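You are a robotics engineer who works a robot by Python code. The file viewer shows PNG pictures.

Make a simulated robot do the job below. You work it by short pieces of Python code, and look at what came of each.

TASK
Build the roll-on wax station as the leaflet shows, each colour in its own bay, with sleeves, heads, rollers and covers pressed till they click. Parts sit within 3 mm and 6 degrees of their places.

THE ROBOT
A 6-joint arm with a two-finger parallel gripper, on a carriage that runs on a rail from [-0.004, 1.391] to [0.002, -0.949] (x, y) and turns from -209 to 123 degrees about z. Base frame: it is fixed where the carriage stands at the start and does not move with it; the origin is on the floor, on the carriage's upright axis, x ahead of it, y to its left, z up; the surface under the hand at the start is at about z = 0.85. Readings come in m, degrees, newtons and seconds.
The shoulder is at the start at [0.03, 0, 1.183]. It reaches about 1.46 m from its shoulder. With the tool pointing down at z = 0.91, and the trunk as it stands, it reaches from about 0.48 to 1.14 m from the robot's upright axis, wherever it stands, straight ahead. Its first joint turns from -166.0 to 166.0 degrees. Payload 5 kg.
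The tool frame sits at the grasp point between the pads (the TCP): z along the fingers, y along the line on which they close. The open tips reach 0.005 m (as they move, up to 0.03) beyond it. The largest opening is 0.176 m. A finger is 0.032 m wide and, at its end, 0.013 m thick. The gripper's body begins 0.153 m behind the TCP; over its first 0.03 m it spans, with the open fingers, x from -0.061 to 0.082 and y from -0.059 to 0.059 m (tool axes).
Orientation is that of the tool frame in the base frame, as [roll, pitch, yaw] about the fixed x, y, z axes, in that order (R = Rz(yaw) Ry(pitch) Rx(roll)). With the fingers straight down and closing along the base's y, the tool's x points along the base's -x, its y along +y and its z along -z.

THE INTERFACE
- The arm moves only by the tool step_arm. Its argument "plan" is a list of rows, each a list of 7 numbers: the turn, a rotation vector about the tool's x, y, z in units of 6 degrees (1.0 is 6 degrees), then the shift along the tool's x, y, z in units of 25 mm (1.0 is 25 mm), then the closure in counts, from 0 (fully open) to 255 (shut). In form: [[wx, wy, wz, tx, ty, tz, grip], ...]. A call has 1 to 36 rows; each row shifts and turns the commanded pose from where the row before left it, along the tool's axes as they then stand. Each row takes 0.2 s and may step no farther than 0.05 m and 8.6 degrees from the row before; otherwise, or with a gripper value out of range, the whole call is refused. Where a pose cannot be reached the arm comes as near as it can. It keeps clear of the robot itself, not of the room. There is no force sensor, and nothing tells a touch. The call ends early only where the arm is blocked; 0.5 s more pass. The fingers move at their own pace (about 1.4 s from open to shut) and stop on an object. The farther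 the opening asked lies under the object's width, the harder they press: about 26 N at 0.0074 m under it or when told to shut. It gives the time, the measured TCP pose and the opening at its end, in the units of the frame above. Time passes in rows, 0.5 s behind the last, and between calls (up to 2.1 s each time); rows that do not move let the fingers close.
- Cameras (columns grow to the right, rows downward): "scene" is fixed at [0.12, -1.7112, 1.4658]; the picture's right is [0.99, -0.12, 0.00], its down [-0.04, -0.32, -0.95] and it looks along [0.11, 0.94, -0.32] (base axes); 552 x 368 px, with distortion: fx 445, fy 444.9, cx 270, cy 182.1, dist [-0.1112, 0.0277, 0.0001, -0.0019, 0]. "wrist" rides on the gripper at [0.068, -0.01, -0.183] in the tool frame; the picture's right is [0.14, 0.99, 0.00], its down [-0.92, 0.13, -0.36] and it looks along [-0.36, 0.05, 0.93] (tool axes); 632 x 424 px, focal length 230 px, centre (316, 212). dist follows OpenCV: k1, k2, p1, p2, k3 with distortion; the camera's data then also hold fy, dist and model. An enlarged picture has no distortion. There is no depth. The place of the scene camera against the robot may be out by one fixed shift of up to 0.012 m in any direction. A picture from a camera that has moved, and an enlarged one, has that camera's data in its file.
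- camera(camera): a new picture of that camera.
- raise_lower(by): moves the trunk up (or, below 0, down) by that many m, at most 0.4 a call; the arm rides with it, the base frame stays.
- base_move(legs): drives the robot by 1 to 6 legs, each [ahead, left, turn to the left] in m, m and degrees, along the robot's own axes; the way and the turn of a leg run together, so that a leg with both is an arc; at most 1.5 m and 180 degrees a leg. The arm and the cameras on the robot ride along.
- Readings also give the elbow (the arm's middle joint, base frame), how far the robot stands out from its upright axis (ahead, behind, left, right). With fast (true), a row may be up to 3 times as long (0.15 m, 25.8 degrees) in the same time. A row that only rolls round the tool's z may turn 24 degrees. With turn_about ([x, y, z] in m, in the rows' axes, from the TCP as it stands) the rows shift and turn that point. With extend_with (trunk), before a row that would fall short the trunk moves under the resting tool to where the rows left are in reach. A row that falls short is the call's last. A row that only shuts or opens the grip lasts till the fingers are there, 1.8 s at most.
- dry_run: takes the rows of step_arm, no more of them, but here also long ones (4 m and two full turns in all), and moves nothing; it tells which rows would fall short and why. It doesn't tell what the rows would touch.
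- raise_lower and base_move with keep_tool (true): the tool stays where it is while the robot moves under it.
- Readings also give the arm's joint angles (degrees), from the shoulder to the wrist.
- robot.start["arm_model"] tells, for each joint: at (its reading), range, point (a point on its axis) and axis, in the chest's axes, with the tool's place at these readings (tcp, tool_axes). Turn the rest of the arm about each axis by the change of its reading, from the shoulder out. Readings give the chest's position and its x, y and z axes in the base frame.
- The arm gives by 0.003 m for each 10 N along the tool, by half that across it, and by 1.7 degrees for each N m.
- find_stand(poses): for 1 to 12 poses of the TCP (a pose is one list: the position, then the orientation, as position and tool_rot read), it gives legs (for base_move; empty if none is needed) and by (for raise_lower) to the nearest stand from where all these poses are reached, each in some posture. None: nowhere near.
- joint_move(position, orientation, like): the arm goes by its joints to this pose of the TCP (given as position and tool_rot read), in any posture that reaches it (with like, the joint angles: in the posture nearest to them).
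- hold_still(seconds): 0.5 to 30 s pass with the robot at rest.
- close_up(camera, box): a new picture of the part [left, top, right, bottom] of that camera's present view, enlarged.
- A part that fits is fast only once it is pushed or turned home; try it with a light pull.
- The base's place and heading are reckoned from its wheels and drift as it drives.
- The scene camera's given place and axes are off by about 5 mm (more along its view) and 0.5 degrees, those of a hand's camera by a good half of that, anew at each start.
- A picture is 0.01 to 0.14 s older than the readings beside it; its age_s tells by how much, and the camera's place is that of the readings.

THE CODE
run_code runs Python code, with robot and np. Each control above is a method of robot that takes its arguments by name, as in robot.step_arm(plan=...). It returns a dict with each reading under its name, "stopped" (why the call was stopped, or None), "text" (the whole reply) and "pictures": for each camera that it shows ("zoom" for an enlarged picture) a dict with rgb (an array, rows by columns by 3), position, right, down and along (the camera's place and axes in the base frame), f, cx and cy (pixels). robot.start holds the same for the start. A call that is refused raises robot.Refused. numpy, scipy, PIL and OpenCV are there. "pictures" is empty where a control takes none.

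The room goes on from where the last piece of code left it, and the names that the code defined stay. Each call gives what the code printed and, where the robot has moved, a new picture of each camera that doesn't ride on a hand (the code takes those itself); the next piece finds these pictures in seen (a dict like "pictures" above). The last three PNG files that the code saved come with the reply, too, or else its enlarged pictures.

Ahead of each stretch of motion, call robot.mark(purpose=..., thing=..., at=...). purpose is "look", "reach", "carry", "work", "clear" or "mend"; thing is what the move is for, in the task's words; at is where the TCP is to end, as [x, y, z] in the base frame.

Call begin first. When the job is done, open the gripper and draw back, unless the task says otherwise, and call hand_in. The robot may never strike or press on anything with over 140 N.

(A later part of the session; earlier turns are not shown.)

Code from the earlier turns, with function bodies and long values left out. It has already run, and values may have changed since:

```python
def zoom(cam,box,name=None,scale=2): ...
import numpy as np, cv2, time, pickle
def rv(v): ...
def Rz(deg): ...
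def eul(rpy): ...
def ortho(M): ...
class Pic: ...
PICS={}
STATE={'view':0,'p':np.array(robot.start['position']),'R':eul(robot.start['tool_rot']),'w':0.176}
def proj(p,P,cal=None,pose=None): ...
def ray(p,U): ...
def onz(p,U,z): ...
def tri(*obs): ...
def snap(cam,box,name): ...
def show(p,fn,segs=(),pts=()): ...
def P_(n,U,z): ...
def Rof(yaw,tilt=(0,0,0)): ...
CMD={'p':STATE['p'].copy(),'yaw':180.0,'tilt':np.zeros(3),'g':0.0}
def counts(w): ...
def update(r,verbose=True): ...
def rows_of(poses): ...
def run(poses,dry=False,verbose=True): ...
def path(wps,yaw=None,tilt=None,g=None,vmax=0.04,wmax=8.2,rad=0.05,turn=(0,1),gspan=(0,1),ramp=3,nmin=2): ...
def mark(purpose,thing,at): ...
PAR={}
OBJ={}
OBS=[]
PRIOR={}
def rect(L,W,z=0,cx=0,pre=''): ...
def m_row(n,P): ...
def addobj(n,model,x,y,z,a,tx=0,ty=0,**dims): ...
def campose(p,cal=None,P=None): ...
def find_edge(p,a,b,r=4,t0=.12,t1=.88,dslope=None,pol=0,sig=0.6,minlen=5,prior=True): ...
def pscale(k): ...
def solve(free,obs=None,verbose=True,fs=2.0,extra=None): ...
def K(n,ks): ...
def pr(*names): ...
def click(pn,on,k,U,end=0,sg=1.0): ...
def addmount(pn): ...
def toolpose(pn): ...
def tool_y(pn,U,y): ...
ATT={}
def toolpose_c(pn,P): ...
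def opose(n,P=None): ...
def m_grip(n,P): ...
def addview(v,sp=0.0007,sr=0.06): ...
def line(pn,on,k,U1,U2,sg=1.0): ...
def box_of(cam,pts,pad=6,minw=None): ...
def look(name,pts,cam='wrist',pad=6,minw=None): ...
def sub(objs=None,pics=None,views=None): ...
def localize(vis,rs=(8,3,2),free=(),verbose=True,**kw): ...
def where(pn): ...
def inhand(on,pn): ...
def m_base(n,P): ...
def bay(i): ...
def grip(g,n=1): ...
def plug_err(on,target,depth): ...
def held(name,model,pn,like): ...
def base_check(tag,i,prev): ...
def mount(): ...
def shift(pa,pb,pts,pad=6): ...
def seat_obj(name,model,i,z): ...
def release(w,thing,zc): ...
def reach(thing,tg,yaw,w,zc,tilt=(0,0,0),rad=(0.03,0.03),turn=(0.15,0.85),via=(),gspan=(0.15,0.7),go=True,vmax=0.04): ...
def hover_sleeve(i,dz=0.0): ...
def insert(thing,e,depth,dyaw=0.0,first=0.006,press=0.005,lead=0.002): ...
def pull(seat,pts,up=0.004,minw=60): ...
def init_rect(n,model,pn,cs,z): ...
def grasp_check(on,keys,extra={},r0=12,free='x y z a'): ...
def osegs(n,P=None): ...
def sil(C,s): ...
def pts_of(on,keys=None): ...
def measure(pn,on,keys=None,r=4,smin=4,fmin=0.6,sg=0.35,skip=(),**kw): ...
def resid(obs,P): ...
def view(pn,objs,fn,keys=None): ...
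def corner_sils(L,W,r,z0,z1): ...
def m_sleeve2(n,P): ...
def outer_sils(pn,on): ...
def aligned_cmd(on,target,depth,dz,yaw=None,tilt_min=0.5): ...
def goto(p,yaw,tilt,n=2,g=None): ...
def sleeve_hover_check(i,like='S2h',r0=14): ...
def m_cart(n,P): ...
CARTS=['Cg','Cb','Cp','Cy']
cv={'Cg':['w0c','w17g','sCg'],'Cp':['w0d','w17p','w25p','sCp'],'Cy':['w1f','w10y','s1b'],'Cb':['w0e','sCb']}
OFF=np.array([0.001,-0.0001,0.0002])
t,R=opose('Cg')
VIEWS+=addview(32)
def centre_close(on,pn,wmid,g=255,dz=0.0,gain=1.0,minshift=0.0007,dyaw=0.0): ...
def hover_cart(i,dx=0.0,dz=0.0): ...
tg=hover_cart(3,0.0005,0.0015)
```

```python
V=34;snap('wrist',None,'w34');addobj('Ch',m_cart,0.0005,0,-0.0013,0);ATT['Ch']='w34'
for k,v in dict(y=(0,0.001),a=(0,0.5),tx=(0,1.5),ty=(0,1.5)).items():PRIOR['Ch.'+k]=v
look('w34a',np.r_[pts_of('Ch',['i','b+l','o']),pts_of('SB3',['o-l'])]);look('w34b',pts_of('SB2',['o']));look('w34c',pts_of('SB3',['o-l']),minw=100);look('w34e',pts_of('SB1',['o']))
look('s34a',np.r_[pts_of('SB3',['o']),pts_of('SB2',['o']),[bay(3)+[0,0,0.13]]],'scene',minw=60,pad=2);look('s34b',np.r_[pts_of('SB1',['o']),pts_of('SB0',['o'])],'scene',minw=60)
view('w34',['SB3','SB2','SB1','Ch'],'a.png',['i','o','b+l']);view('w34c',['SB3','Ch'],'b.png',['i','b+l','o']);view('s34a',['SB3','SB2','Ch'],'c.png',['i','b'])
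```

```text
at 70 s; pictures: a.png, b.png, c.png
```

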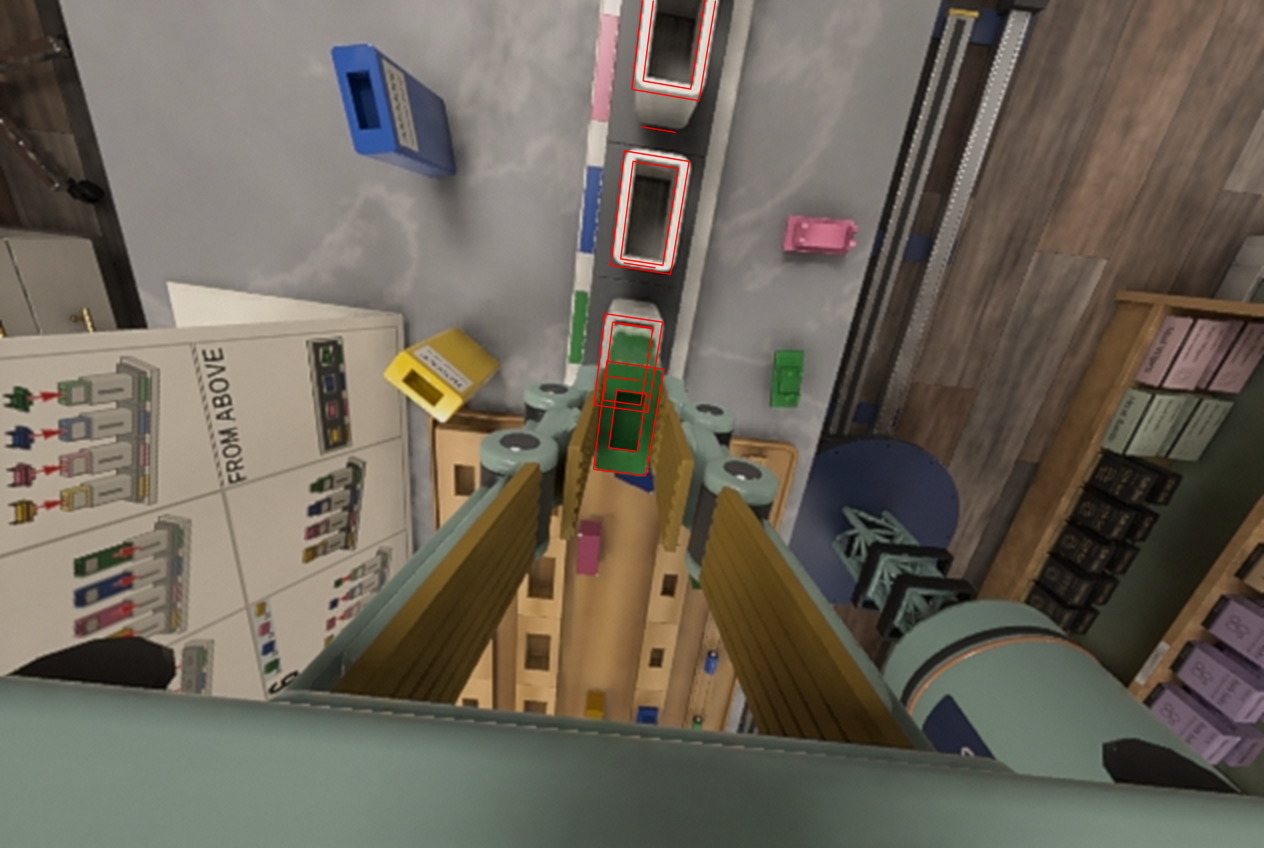

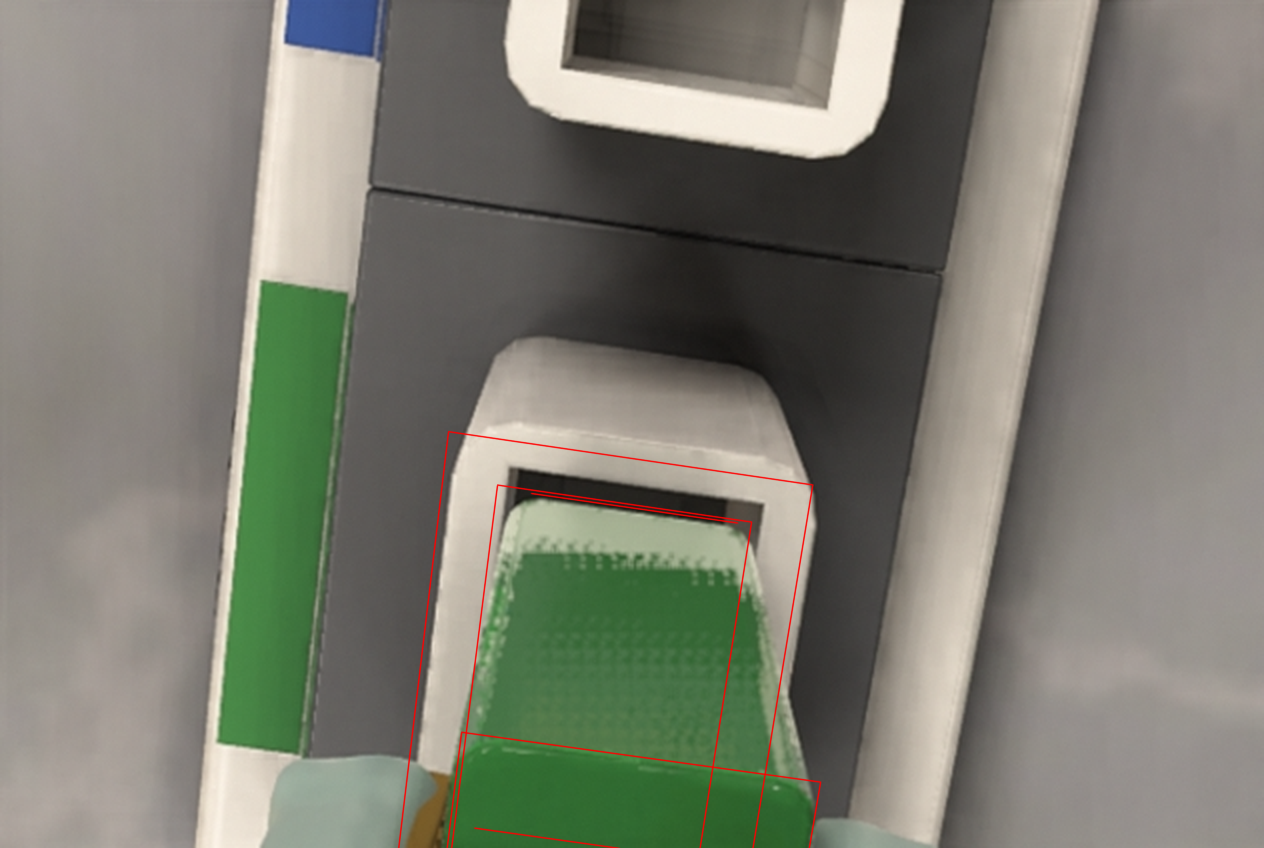

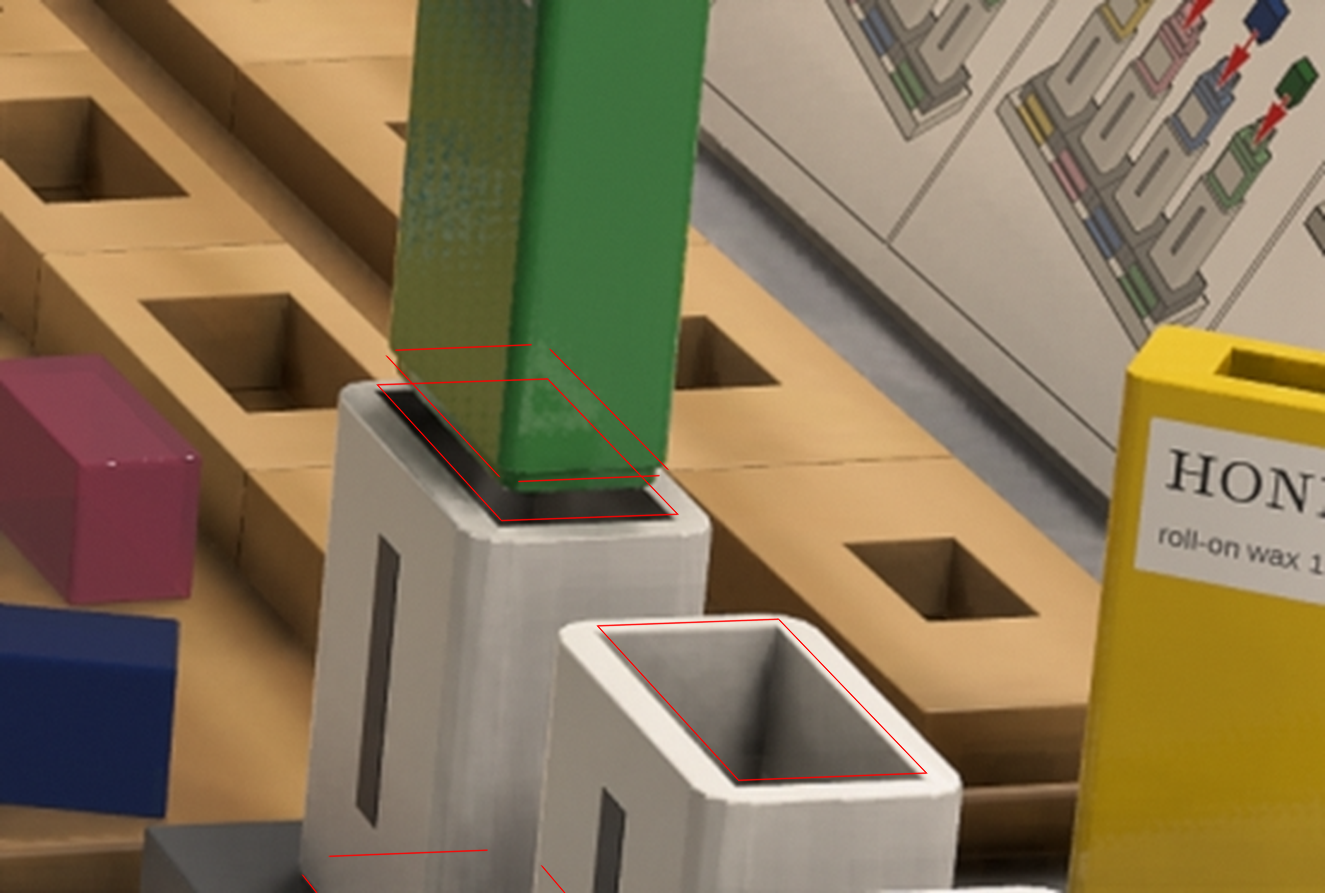

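```python
SBS=['SB%d'%i for i in range(4)]
for s in SBS:
    for k,sg in dict(x=0.0003,y=0.0003,z=0.0005,a=0.4).items():PRIOR[s+'.'+k]=(PAR[s+'.'+k],sg)
snap('wrist',[390,90,460,145],'w34p');snap('wrist',[360,160,430,215],'w34g');snap('wrist',[150,15,250,95],'w34l')
localize({'w34b':{'SB2':['i'],'base':['e2']},'w34c':{'SB3':['i-l'],'SB2':['i+l']},'w34e':{'SB1':['i+l','i+w','i-w']}},rs=(14,5,2))
print(measure('w34c','base',['e3'],r=3,t0=0.0,t1=0.5))
print(measure('s34a','SB3',['i-l','i+w'],r=3),measure('s34a','SB2',['i'],r=3),measure('s34b','SB1',['i'],r=3),measure('s34b','SB0',['i'],r=3))
for rr in(10,3):
    measure('w34a','Ch',['i'],r=rr);solve(K('Ch','x y z a'),sub(['Ch']),verbose=False)
    print(measure('w34c','Ch',['b+l']+outer_sils('w34c','Ch'),r=rr,t0=.3,t1=.9));solve(K('Ch','x y z a tx ty'),sub(['Ch']),verbose=False)
pr('Ch');plug_err('Ch',opose('SB3')[0],0.1)
print(measure('s34a','Ch',outer_sils('s34a','Ch'),r=3,t0=.4,t1=.95))
fr=addview(34)+K('Ch','x y z a tx ty')+[k for s in SBS for k in K(s,'x y z a')]
ob=sub(views=[34])+sub(pics=['s34a','s34b']);rr=solve(fr,ob);pr('v34','Ch',*SBS);where('w34');print([np.round(1000*bay(i),2) for i in range(4)])
print([(o['p'],o['o'],o['k'],np.round(x,1).tolist()) for o,x in zip(ob,rr) if np.abs(x).max()>0.6])
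e=plug_err('Ch',opose('SB3')[0],0.1)
view('w34c',['SB3','Ch'],'b.png',['i','b+l']+outer_sils('w34c','Ch'));view('s34a',['SB3','SB2','Ch'],'c.png',['i','b+l','b-w']+outer_sils('s34a','Ch'))
```

```text
n 11 median px 0.28 rms 0.87 bad [('w34b', 'base', 'e2-w', [2.1, 2.0]), ('w34c', 'SB3', 'i-l', [1.7, 1.5])]
v34 0=1.19(0.95) 1=2.07(0.76) 2=1.55(0.53) 3=1.60(0.23) 4=1.27(0.28) 5=-0.33(0.18)
['e3+w', 'e3-w']
['i+w', 'i-l'] ['i+w', 'i-l', 'i-w', 'i+l'] ['i+w', 'i-l', 'i-w', 'i+l'] ['i-l']
['b+l', 's++r']
['b+l', 's++r']
Ch x=0.19(0.16) y=-0.02(0.05) z=-1.30(0.43) a=0.37(0.27) tx=-0.22(0.11) ty=0.05(0.07)
lower end minus target mm [-0.43  0.91  3.64] yaw 88.67 tilt [-0.05  0.01]
['s++r', 's--l']
n 32 median px 0.15 rms 1.3 bad [('w34c', 'Ch', 's++r', [-1.8, 0.3]), ('s34a', 'SB2', 'i+l', [4.7, 4.6]), ('s34b', 'SB1', 'i+l', [5.4, 5.2])]
v34 0=1.32(0.94) 1=1.30(0.68) 2=0.67(0.55) 3=0.99(0.24) 4=1.04(0.29) 5=-1.57(0.22)
Ch x=0.26(0.16) y=-0.03(0.05) z=-1.13(0.43) a=-0.47(0.16) tx=0.08(0.09) ty=0.08(0.07)
SB0 x=630.61(0.30) y=-796.56(0.29) z=960.08(0.17) a=88.17(0.39) tx=0.00 ty=0.00
SB1 x=632.99(0.08) y=-708.43(0.14) z=960.09(0.09) a=88.13(0.18) tx=0.00 ty=0.00
SB2 x=635.89(0.06) y=-620.56(0.14) z=960.17(0.08) a=88.01(0.14) tx=0.00 ty=0.00
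SB3 x=638.67(0.14) y=-532.94(0.15) z=960.22(0.11) a=88.15(0.27) tx=0.00 ty=0.00
w34 tool [ 638.4 -531.4 1064.6] minus cmd [ 0.8 -0.2 -1.1] rot [-0.1  -0.26  0.2 ]
[array([ 630.61, -796.4 ,  884.88]), array([ 633.46, -708.39,  884.88]), array([ 636.31, -620.39,  884.88]), array([ 639.16, -532.39,  884.88])]
[('w34c', 'base', 'e3-w', [-0.9, 0.2]), ('w34a', 'Ch', 'i+w', [0.6, 0.1]), ('w34a', 'Ch', 'i-w', [1.2, 0.8]), ('w34c', 'Ch', 's++r', [-1.8, 0.3]), ('s34a', 'SB2', 'i+l', [4.7, 4.6]), ('s34b', 'SB1', 'i+l', [5.4, 5.2])]
lower end minus target mm [0.26 1.27 3.24] yaw 87.78 tilt [-0.02 -0.34]
at 70 s; pictures: b.png, c.png
```

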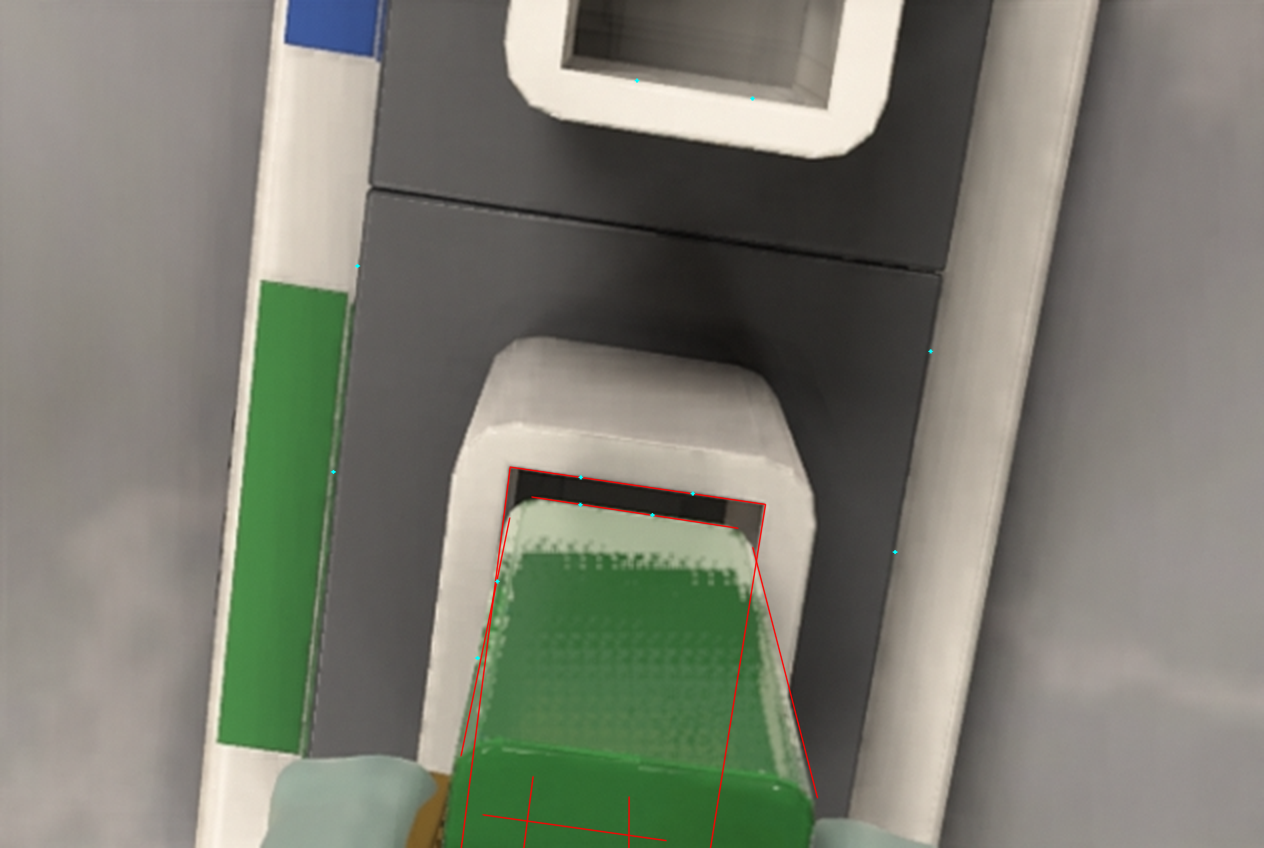

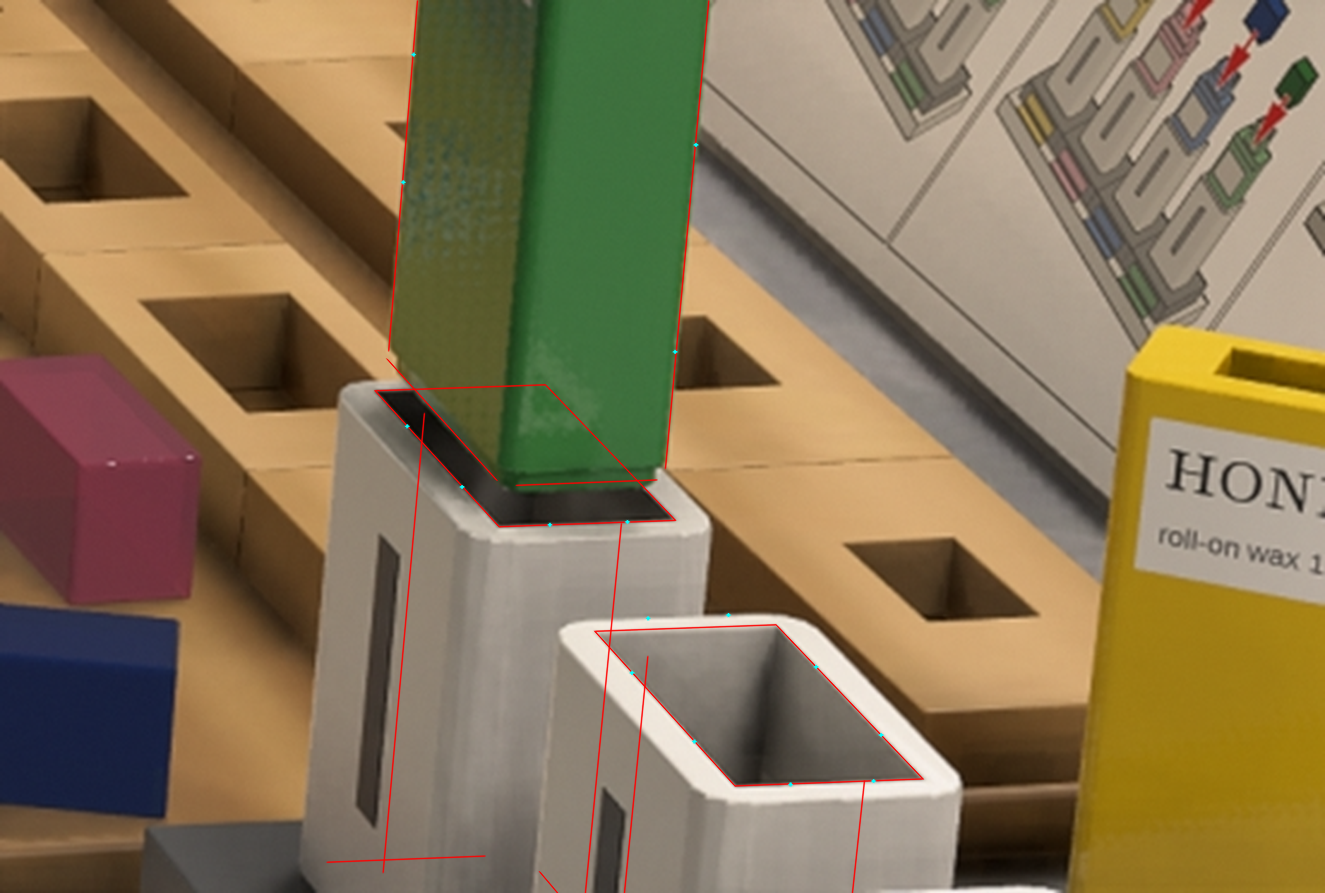

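```python
OBS[:]=[o for o in OBS if not(o['p'] in('s34a','s34b') and o['k']=='i+l')]
seat,ok=insert('green cartridge',np.array([0.0001,0.00125,e[2]]),0.064,dyaw=0.0,first=0.010,press=0.0015,lead=0.002)
addobj('CB3',m_cart,*opose('SB3')[0][:2],PAR['SB3.z']+0.036,PAR['base.a'])
look('s36a',np.r_[pts_of('CB3',['o']),pts_of('SB3',['o'])],'scene',minw=60);view('s36a',['CB3','SB3'],'a.png',['i','o'])
```

```text
v35 t=71.3 stopped: None pos [ 0.6397 -0.5326  1.0522] meas-cmd mm [ 2.2 -0.2 -0.3] rot err [ 0.1  -0.1   0.25] w 0.024 j [41.2, 37.6, 0.0, 95.0, 0.2, 47.3, -129.7] chest [0.001, 0.0005, 1.1838]
v36 t=72.5 stopped: None pos [ 0.6388 -0.5321  0.9974] meas-cmd mm [1.3 0.3 0.4] rot err [ 0.09 -0.2   0.25] w 0.024 j [41.2, 40.6, 0.0, 96.8, 0.2, 42.5, -129.7] chest [0.0007, 0.0007, 1.1839]
at 73 s; pictures: scene, a.png
```

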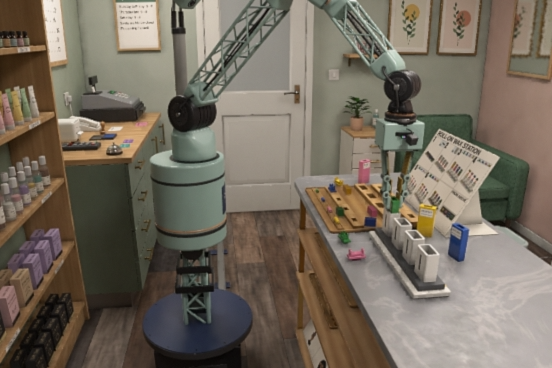

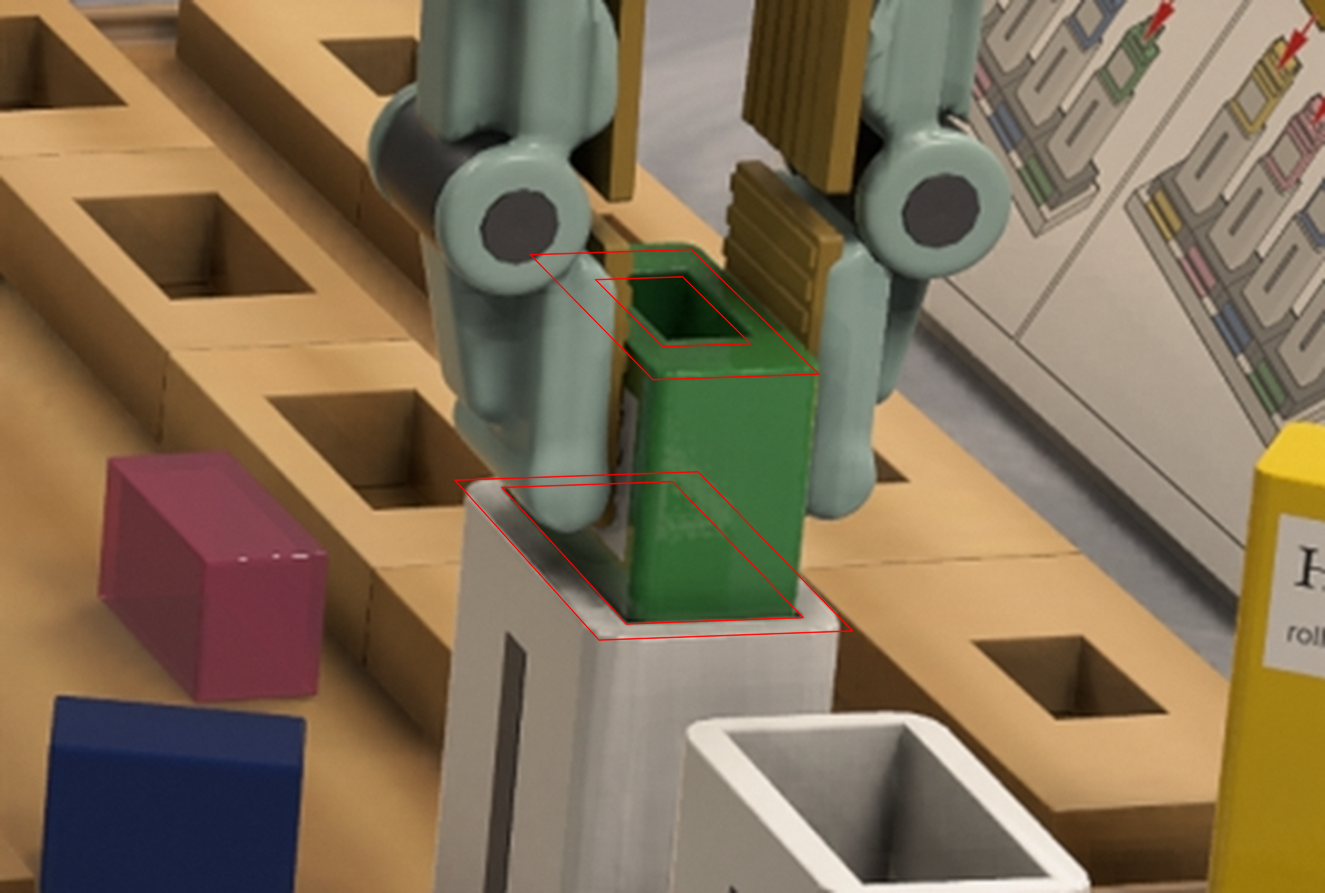

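```python
release(0.044,'green cartridge',1.045)
look('s37a',np.r_[pts_of('CB3',['o']),pts_of('SB3',['o'])],'scene',minw=60);print('moved on release',shift('s36a','s37a',pts_of('CB3',['i-l','o-l'])))
t,R=opose('Cb');r=reach('blue cartridge',t+[0,0,0.0015]-np.array([0.0016,-0.0005,0.0]),180+PAR['Cb.a'],0.044,1.05,rad=(0.025,0.04))
grasp_check('Cb',['i'],[],free='',r0=12)
look('sC3',np.r_[pts_of('CB3',['o']),pts_of('SB3',['o'])],'scene',minw=60);print(measure('sC3','CB3',['i'],r=4));view('sC3',['CB3','SB3'],'c.png',['i','o'])
```

```text
v37 t=73.3 stopped: None pos [ 0.6378 -0.5313  0.9961] meas-cmd mm [ 0.3  1.1 -0.9] rot err [ 0.1  -0.1   0.25] w 0.0444 j [41.2, 40.8, 0.0, 96.8, 0.2, 42.4, -129.6] chest [0.0009, 0.0006, 1.1838]
moved on release (array([ 0.03, -0.09]), 0.86)
v38 t=76.0 stopped: None pos [ 0.7979 -0.6584  0.952 ] meas-cmd mm [ 1.9 -1.1 -0.6] rot err [0.2  0.04 0.31] w 0.0444 j [40.6, 59.1, 0.0, 60.5, 0.2, 60.5, -141.5] chest [0.0009, 0.0005, 1.1838]
n 14 median px 0.2 rms 0.29 bad []
['i+w', 'i-l', 'i+l']
Cb x=797.55(0.06) y=-657.77(0.09) z=951.12(0.06) a=100.59(0.26) tx=0.00 ty=0.00
w38 tool [ 797.1 -658.   952. ] minus cmd [ 1.2 -0.7 -0.6] rot [ 0.25 -0.04  0.21]
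Cb in hand frame mm [-0.1  0.5 -0.9] yaw 179.79 tilt [-0.09 -0.24]
['i+w', 'i-l', 'i-w', 'i+l']
at 76 s; pictures: scene, a.png, b.png, c.png
```

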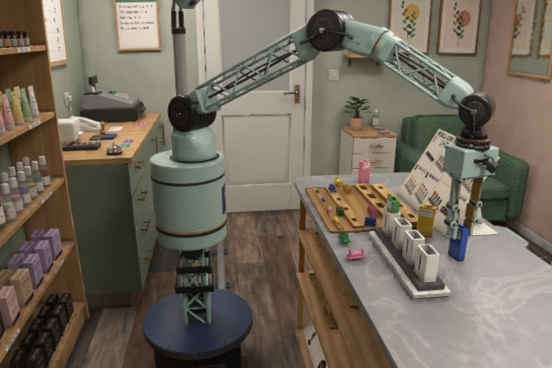

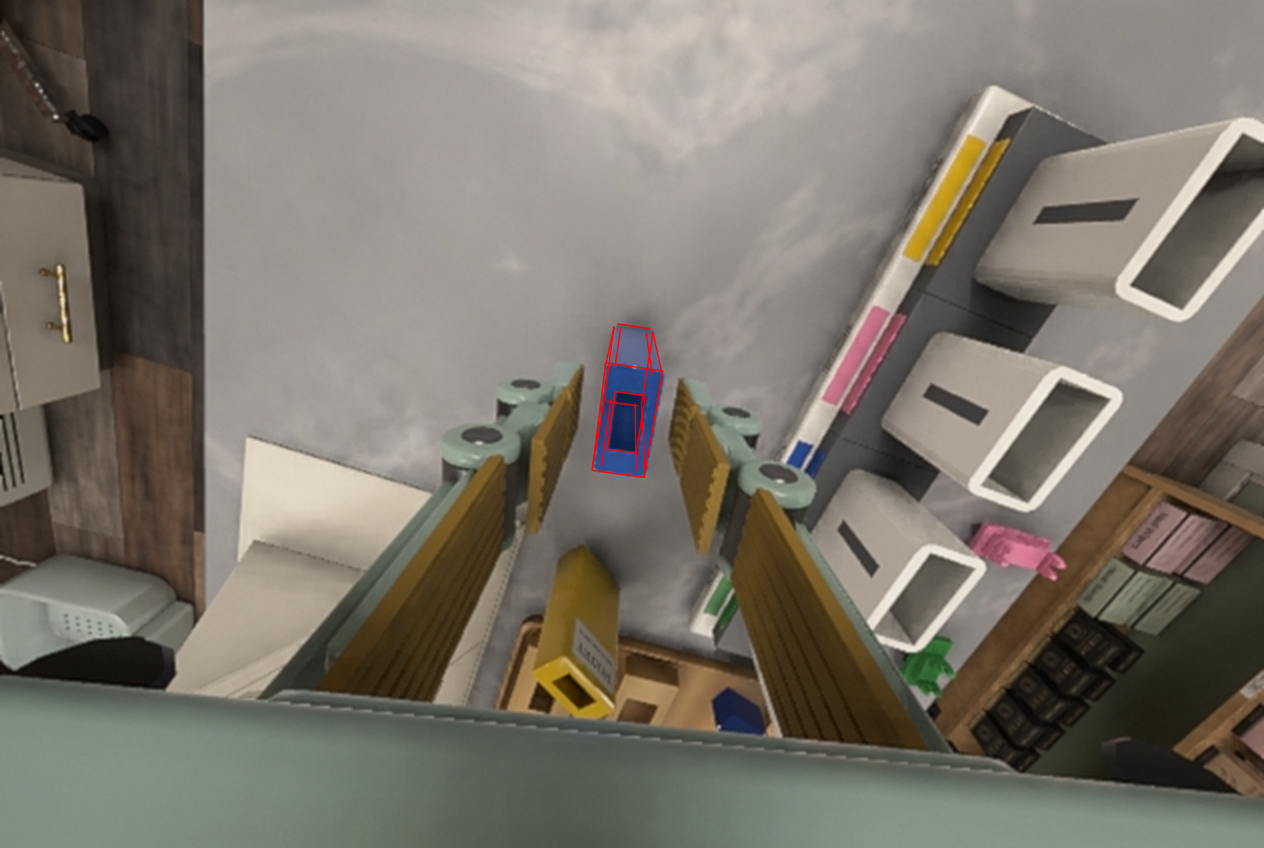

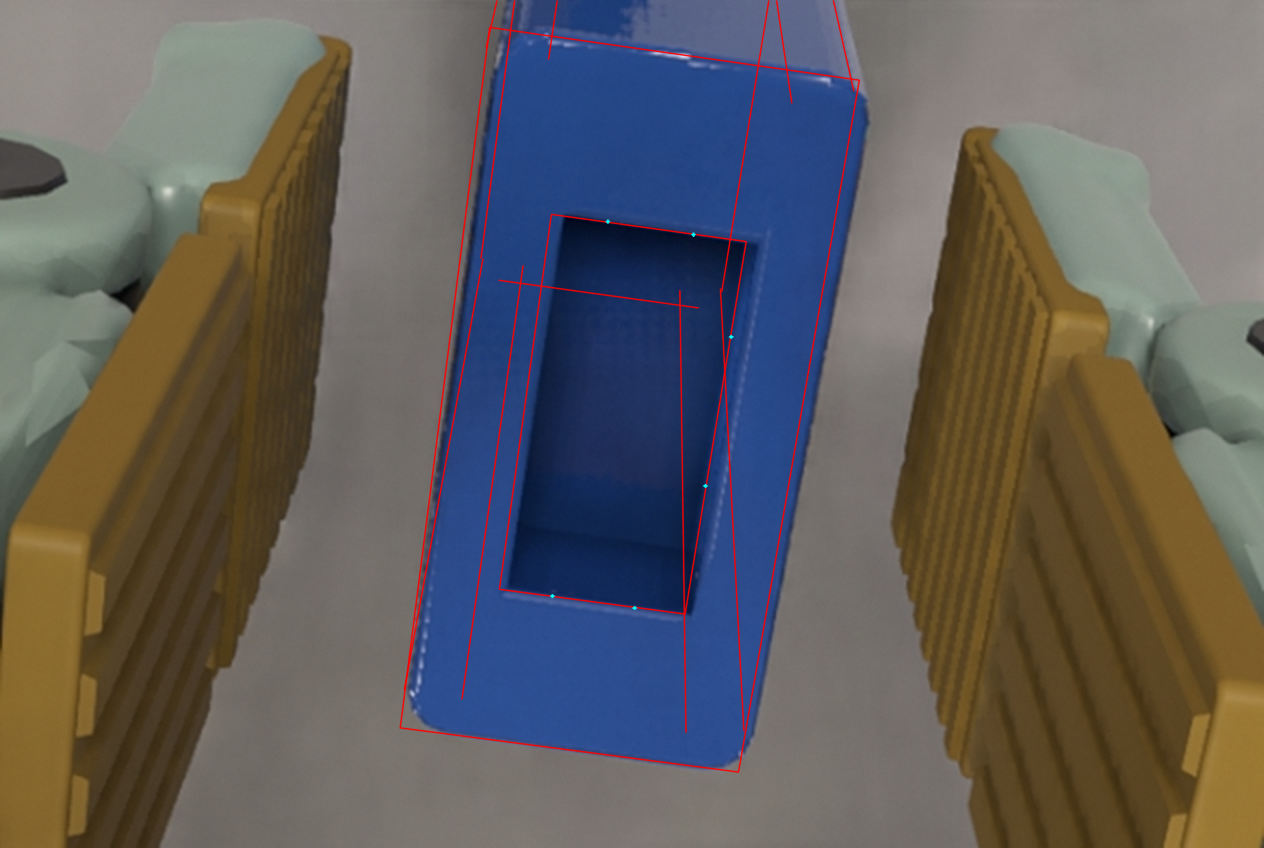

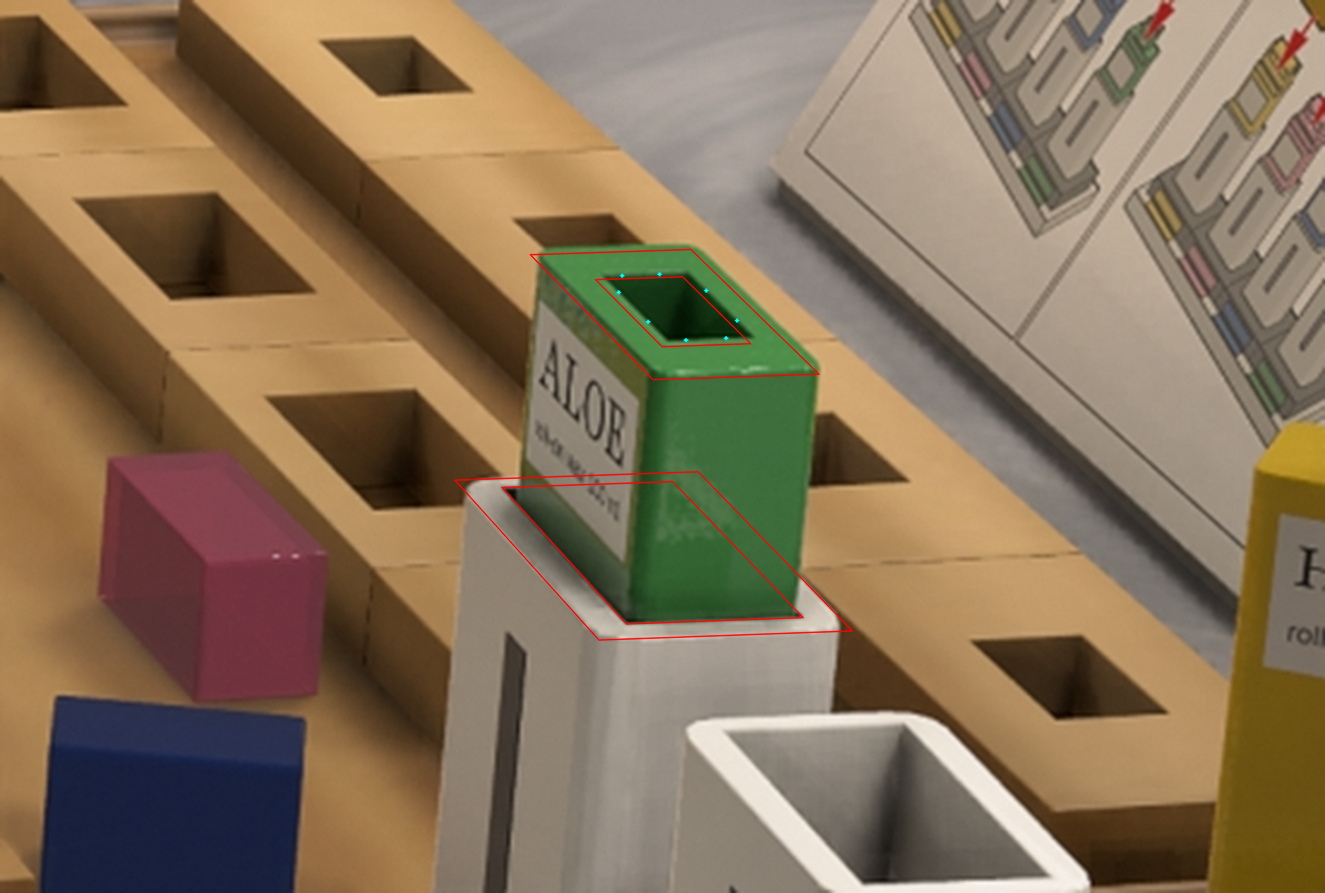

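```python
OBS[:]=[o for o in OBS if o['p']!='w38a']
snap('wrist',[520,40,632,170],'w38s');snap('wrist',[465,165,590,265],'w38t');snap('wrist',[410,255,520,335],'w38u')
r=run(grip(255))
def cart_hover_check(i,like='Ch',r0=14):
    V=STATE['view'];w='w%d'%V;snap('wrist',None,w);n='Ch%d'%V;held(n,m_cart,w,like);S='SB%d'%i;sn='s%da'%V
    look(w+'a',pts_of(n,['i','b+l','o']));look(w+'c',pts_of(S,['o-l']),minw=100);vis={w+'c':{S:['i-l']}}
    if i>=1: look(w+'b',pts_of('SB%d'%(i-1),['o']));vis[w+'b']={'SB%d'%(i-1):['i']}
    else: vis[w+'c']['base']=['end-']
    look(sn,np.r_[pts_of(S,['o']),[bay(i)+[0,0,0.12]]],'scene',minw=60,pad=2)
    vis[w+'c'].setdefault('base',[]);localize(vis,rs=(r0,5,2))
    print(measure(w+'c','base',['e%d'%i],r=3,t0=0.0,t1=0.5),measure(w+'c',S,['o+w','o-w'],r=3,t0=0.1,t1=0.9,fmin=0.2)); OBS[:]=[o for o in OBS if not(o['p']==w+'c' and o['k'][0]=='o')]
    for rr in(10,3):
        m=measure(w+'a',n,['i'],r=rr,prior=False);solve(K(n,'x y z a'),sub([n]),verbose=False)
        m+=measure(w+'c',n,['b+l'],r=rr/2,t0=.2,t1=.8)+measure(w+'c',n,outer_sils(w+'c',n),r=3,t0=.3,t1=.95);solve(K(n,'x y z a tx ty'),sub([n]),verbose=False)
    print(m);pr(n);plug_err(n,opose(S)[0],0.1)
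    print(measure(sn,n,outer_sils(sn,n),r=3,t0=.5,t1=.95),measure(sn,S,['i-l','i+w'],r=2))
    ob=sub(views=[V])+sub(pics=[sn])+[o for o in sub([S]) if PICS[o['p']].view!=V and o['p']!=sn];rr=solve(addview(V)+K(n,'x y z a tx ty')+K(S,'x y z a'),ob);pr(n,S);where(w)
    e=plug_err(n,opose(S)[0],0.1)
    view(w+'a',[n],'a.png',['i','o']);view(w+'c',[S,n],'b.png',['i','b+l']+outer_sils(w+'c',n));view(sn,[S,n],'c.png',['i','b+l','b-w']+outer_sils(sn,n));return n,e
tg=hover_cart(2,-0.0003,0.0013);r=reach('blue cartridge',tg,268.0,None,1.088,rad=(0.06,0.02),turn=(0.3,0.85))
n,e=cart_hover_check(2)
```

```text
v39 t=77.0 stopped: None pos [ 0.7974 -0.658   0.9524] meas-cmd mm [ 1.4 -0.7 -0.2] rot err [ 0.22 -0.06  0.31] w 0.0239 j [40.6, 59.0, 0.0, 60.7, 0.2, 60.4, -141.5] chest [0.0009, 0.0006, 1.1838]
v40 t=79.5 stopped: None pos [ 0.6363 -0.6208  1.0656] meas-cmd mm [ 2.  -0.6  0.1] rot err [0.  0.1 0.4] w 0.0239 j [45.6, 41.3, 0.0, 85.1, -0.1, 53.6, -133.9] chest [0.0007, 0.0006, 1.1838]
n 5 median px 0.22 rms 0.31 bad []
v40 0=0.35(0.96) 1=-0.14(0.96) 2=0.04(0.98) 3=0.19(0.28) 4=0.76(0.28) 5=-2.01(0.22)
['e2+w', 'e2-w'] ['o+w', 'o-w']
['i+w', 'i-l', 'i-w', 'i+l', 'b+l', 's++r', 's+-l']
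Ch40 x=0.12(0.12) y=0.04(0.04) z=-1.38(0.32) a=0.42(0.20) tx=-0.06(0.09) ty=-0.12(0.05)
lower end minus target mm [-0.08 -1.04  1.97] yaw 88.75 tilt [-0.18  0.12]
['s++r', 's--l'] ['i+w', 'i-l']
n 26 median px 0.12 rms 0.46 bad [('w40a', 'Ch40', 'i-w', [1.7, 1.7])]
Ch40 x=0.03(0.11) y=0.06(0.04) z=-1.61(0.30) a=0.23(0.14) tx=-0.06(0.06) ty=-0.15(0.05)
SB2 x=635.89(0.03) y=-620.54(0.03) z=960.12(0.05) a=88.01(0.13) tx=0.00 ty=0.00
w40 tool [ 635.9 -621.1 1063.6] minus cmd [ 1.7 -1.  -1.9] rot [-0.06  0.03  0.32]
lower end minus target mm [-0.05 -1.01  1.89] yaw 88.55 tilt [-0.21  0.09]
at 79 s; pictures: scene, a.png, b.png, c.png
```

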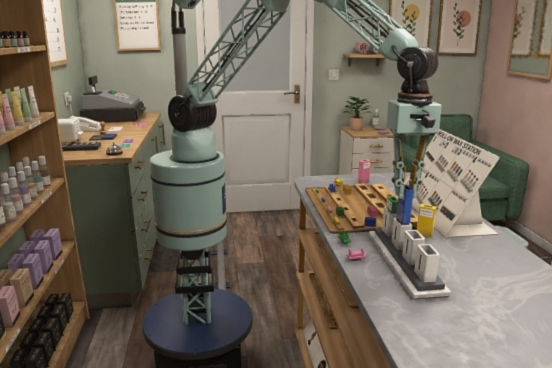

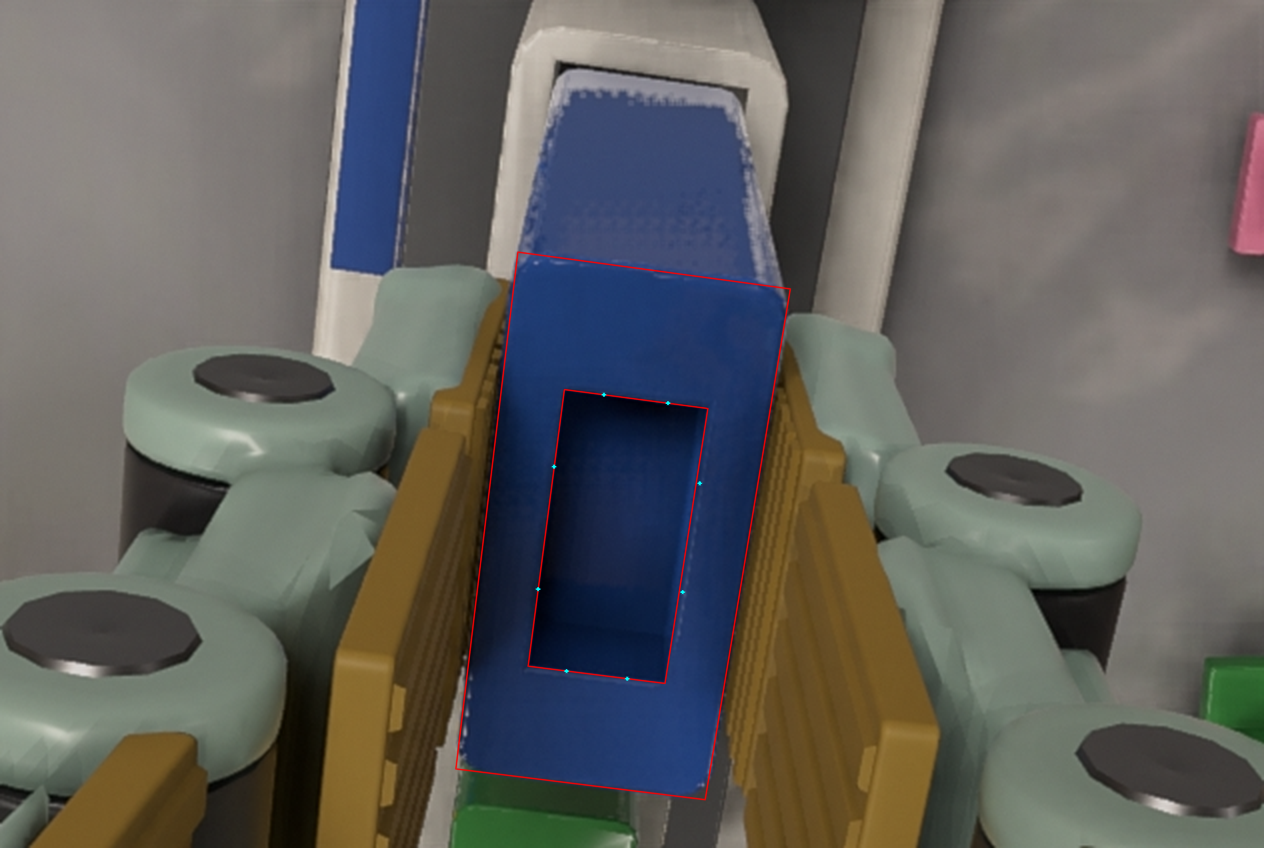

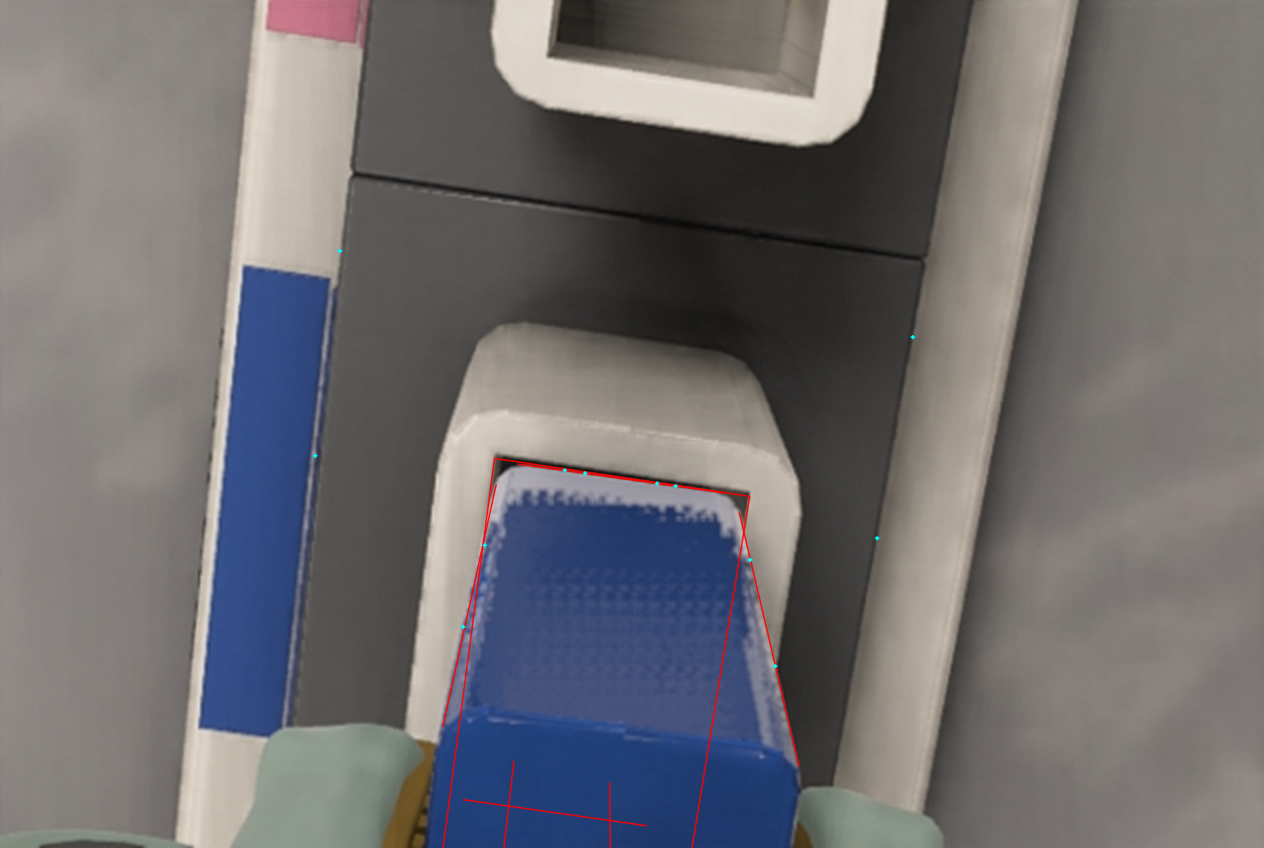

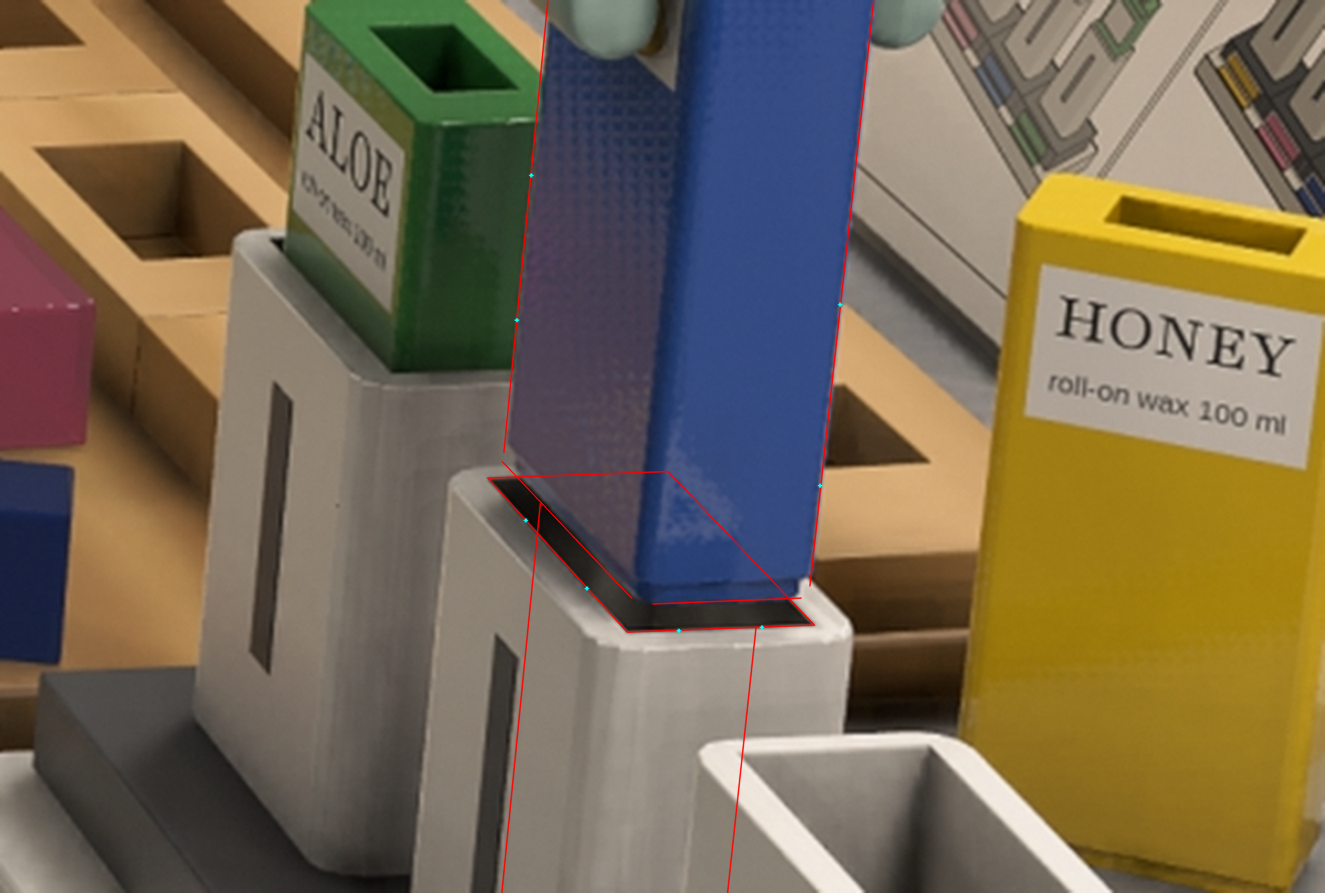

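```python
seat,ok=insert('blue cartridge',np.array([-0.00005,-0.00115,0.0031]),0.064,dyaw=-0.35,first=0.010,press=0.002,lead=0.002)
addobj('CB2',m_cart,*opose('SB2')[0][:2],0.9969,PAR['base.a'])
look('s42a',np.r_[pts_of('CB2',['o']),pts_of('SB2',['o'])],'scene',minw=60);view('s42a',['CB2','SB2'],'c.png',['i','o'])
if ok and STATE['p'][2]<1.0:
    release(0.044,'blue cartridge',1.05)
    t,R=opose('Cp');r=reach('pink cartridge',t+[0,0,0.0015]-np.array([0.0005,0.0003,0.0]),180+PAR['Cp.a'],0.044,1.05,rad=(0.025,0.04))
    grasp_check('Cp',['i'],[],free='',r0=16)
```

```text
v41 t=80.9 stopped: None pos [ 0.6367 -0.6193  1.0508] meas-cmd mm [ 2.4 -0.3 -1.6] rot err [-0.2   0.01  0.25] w 0.0239 j [45.6, 41.8, 0.0, 86.0, -0.1, 52.1, -133.4] chest [0.001, 0.0006, 1.1838]
v42 t=82.1 stopped: None pos [ 0.636  -0.6197  0.9969] meas-cmd mm [ 1.7 -0.7  0.5] rot err [-0.1   0.1   0.25] w 0.0239 j [45.6, 44.7, 0.0, 87.6, 0.0, 47.8, -133.5] chest [0.0007, 0.0008, 1.1839]
v43 t=82.7 stopped: None pos [ 0.6367 -0.618   0.9956] meas-cmd mm [ 2.4  1.  -0.8] rot err [0.1  0.1  0.25] w 0.0443 j [45.6, 44.8, 0.0, 87.7, 0.0, 47.7, -133.5] chest [0.0008, 0.0007, 1.1838]
v44 t=87.5 stopped: None pos [0.744  0.0445 0.9513] meas-cmd mm [-0.4  1.3 -1.1] rot err [0.12 0.19 0.06] w 0.0443 j [-3.4, 38.1, 0.0, 111.2, 0.2, 30.7, -27.3] chest [0.0008, 0.0006, 1.1838]
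n 25 median px 0.29 rms 0.94 bad [('w0d', 'Cp', 'i-w', [1.5, 0.9]), ('w25p', 'Cp', 'i-w', [1.5, 1.6]), ('w44a', 'Cp', 'i+l', [3.7, 3.9])]
['i+w', 'i-l', 'i-w', 'i+l']
Cp x=744.93(0.03) y=43.53(0.04) z=950.93(0.04) a=30.44(0.17) tx=0.00 ty=0.00
w44 tool [744.4  42.9 950.7] minus cmd [ 0.  -0.3 -1.8] rot [-0.03  0.06  0.03]
Cp in hand frame mm [-0.7 -0.3  0.3] yaw 179.97 tilt [0.   0.07]
at 87 s; pictures: scene, c.png, a.png, b.png
```

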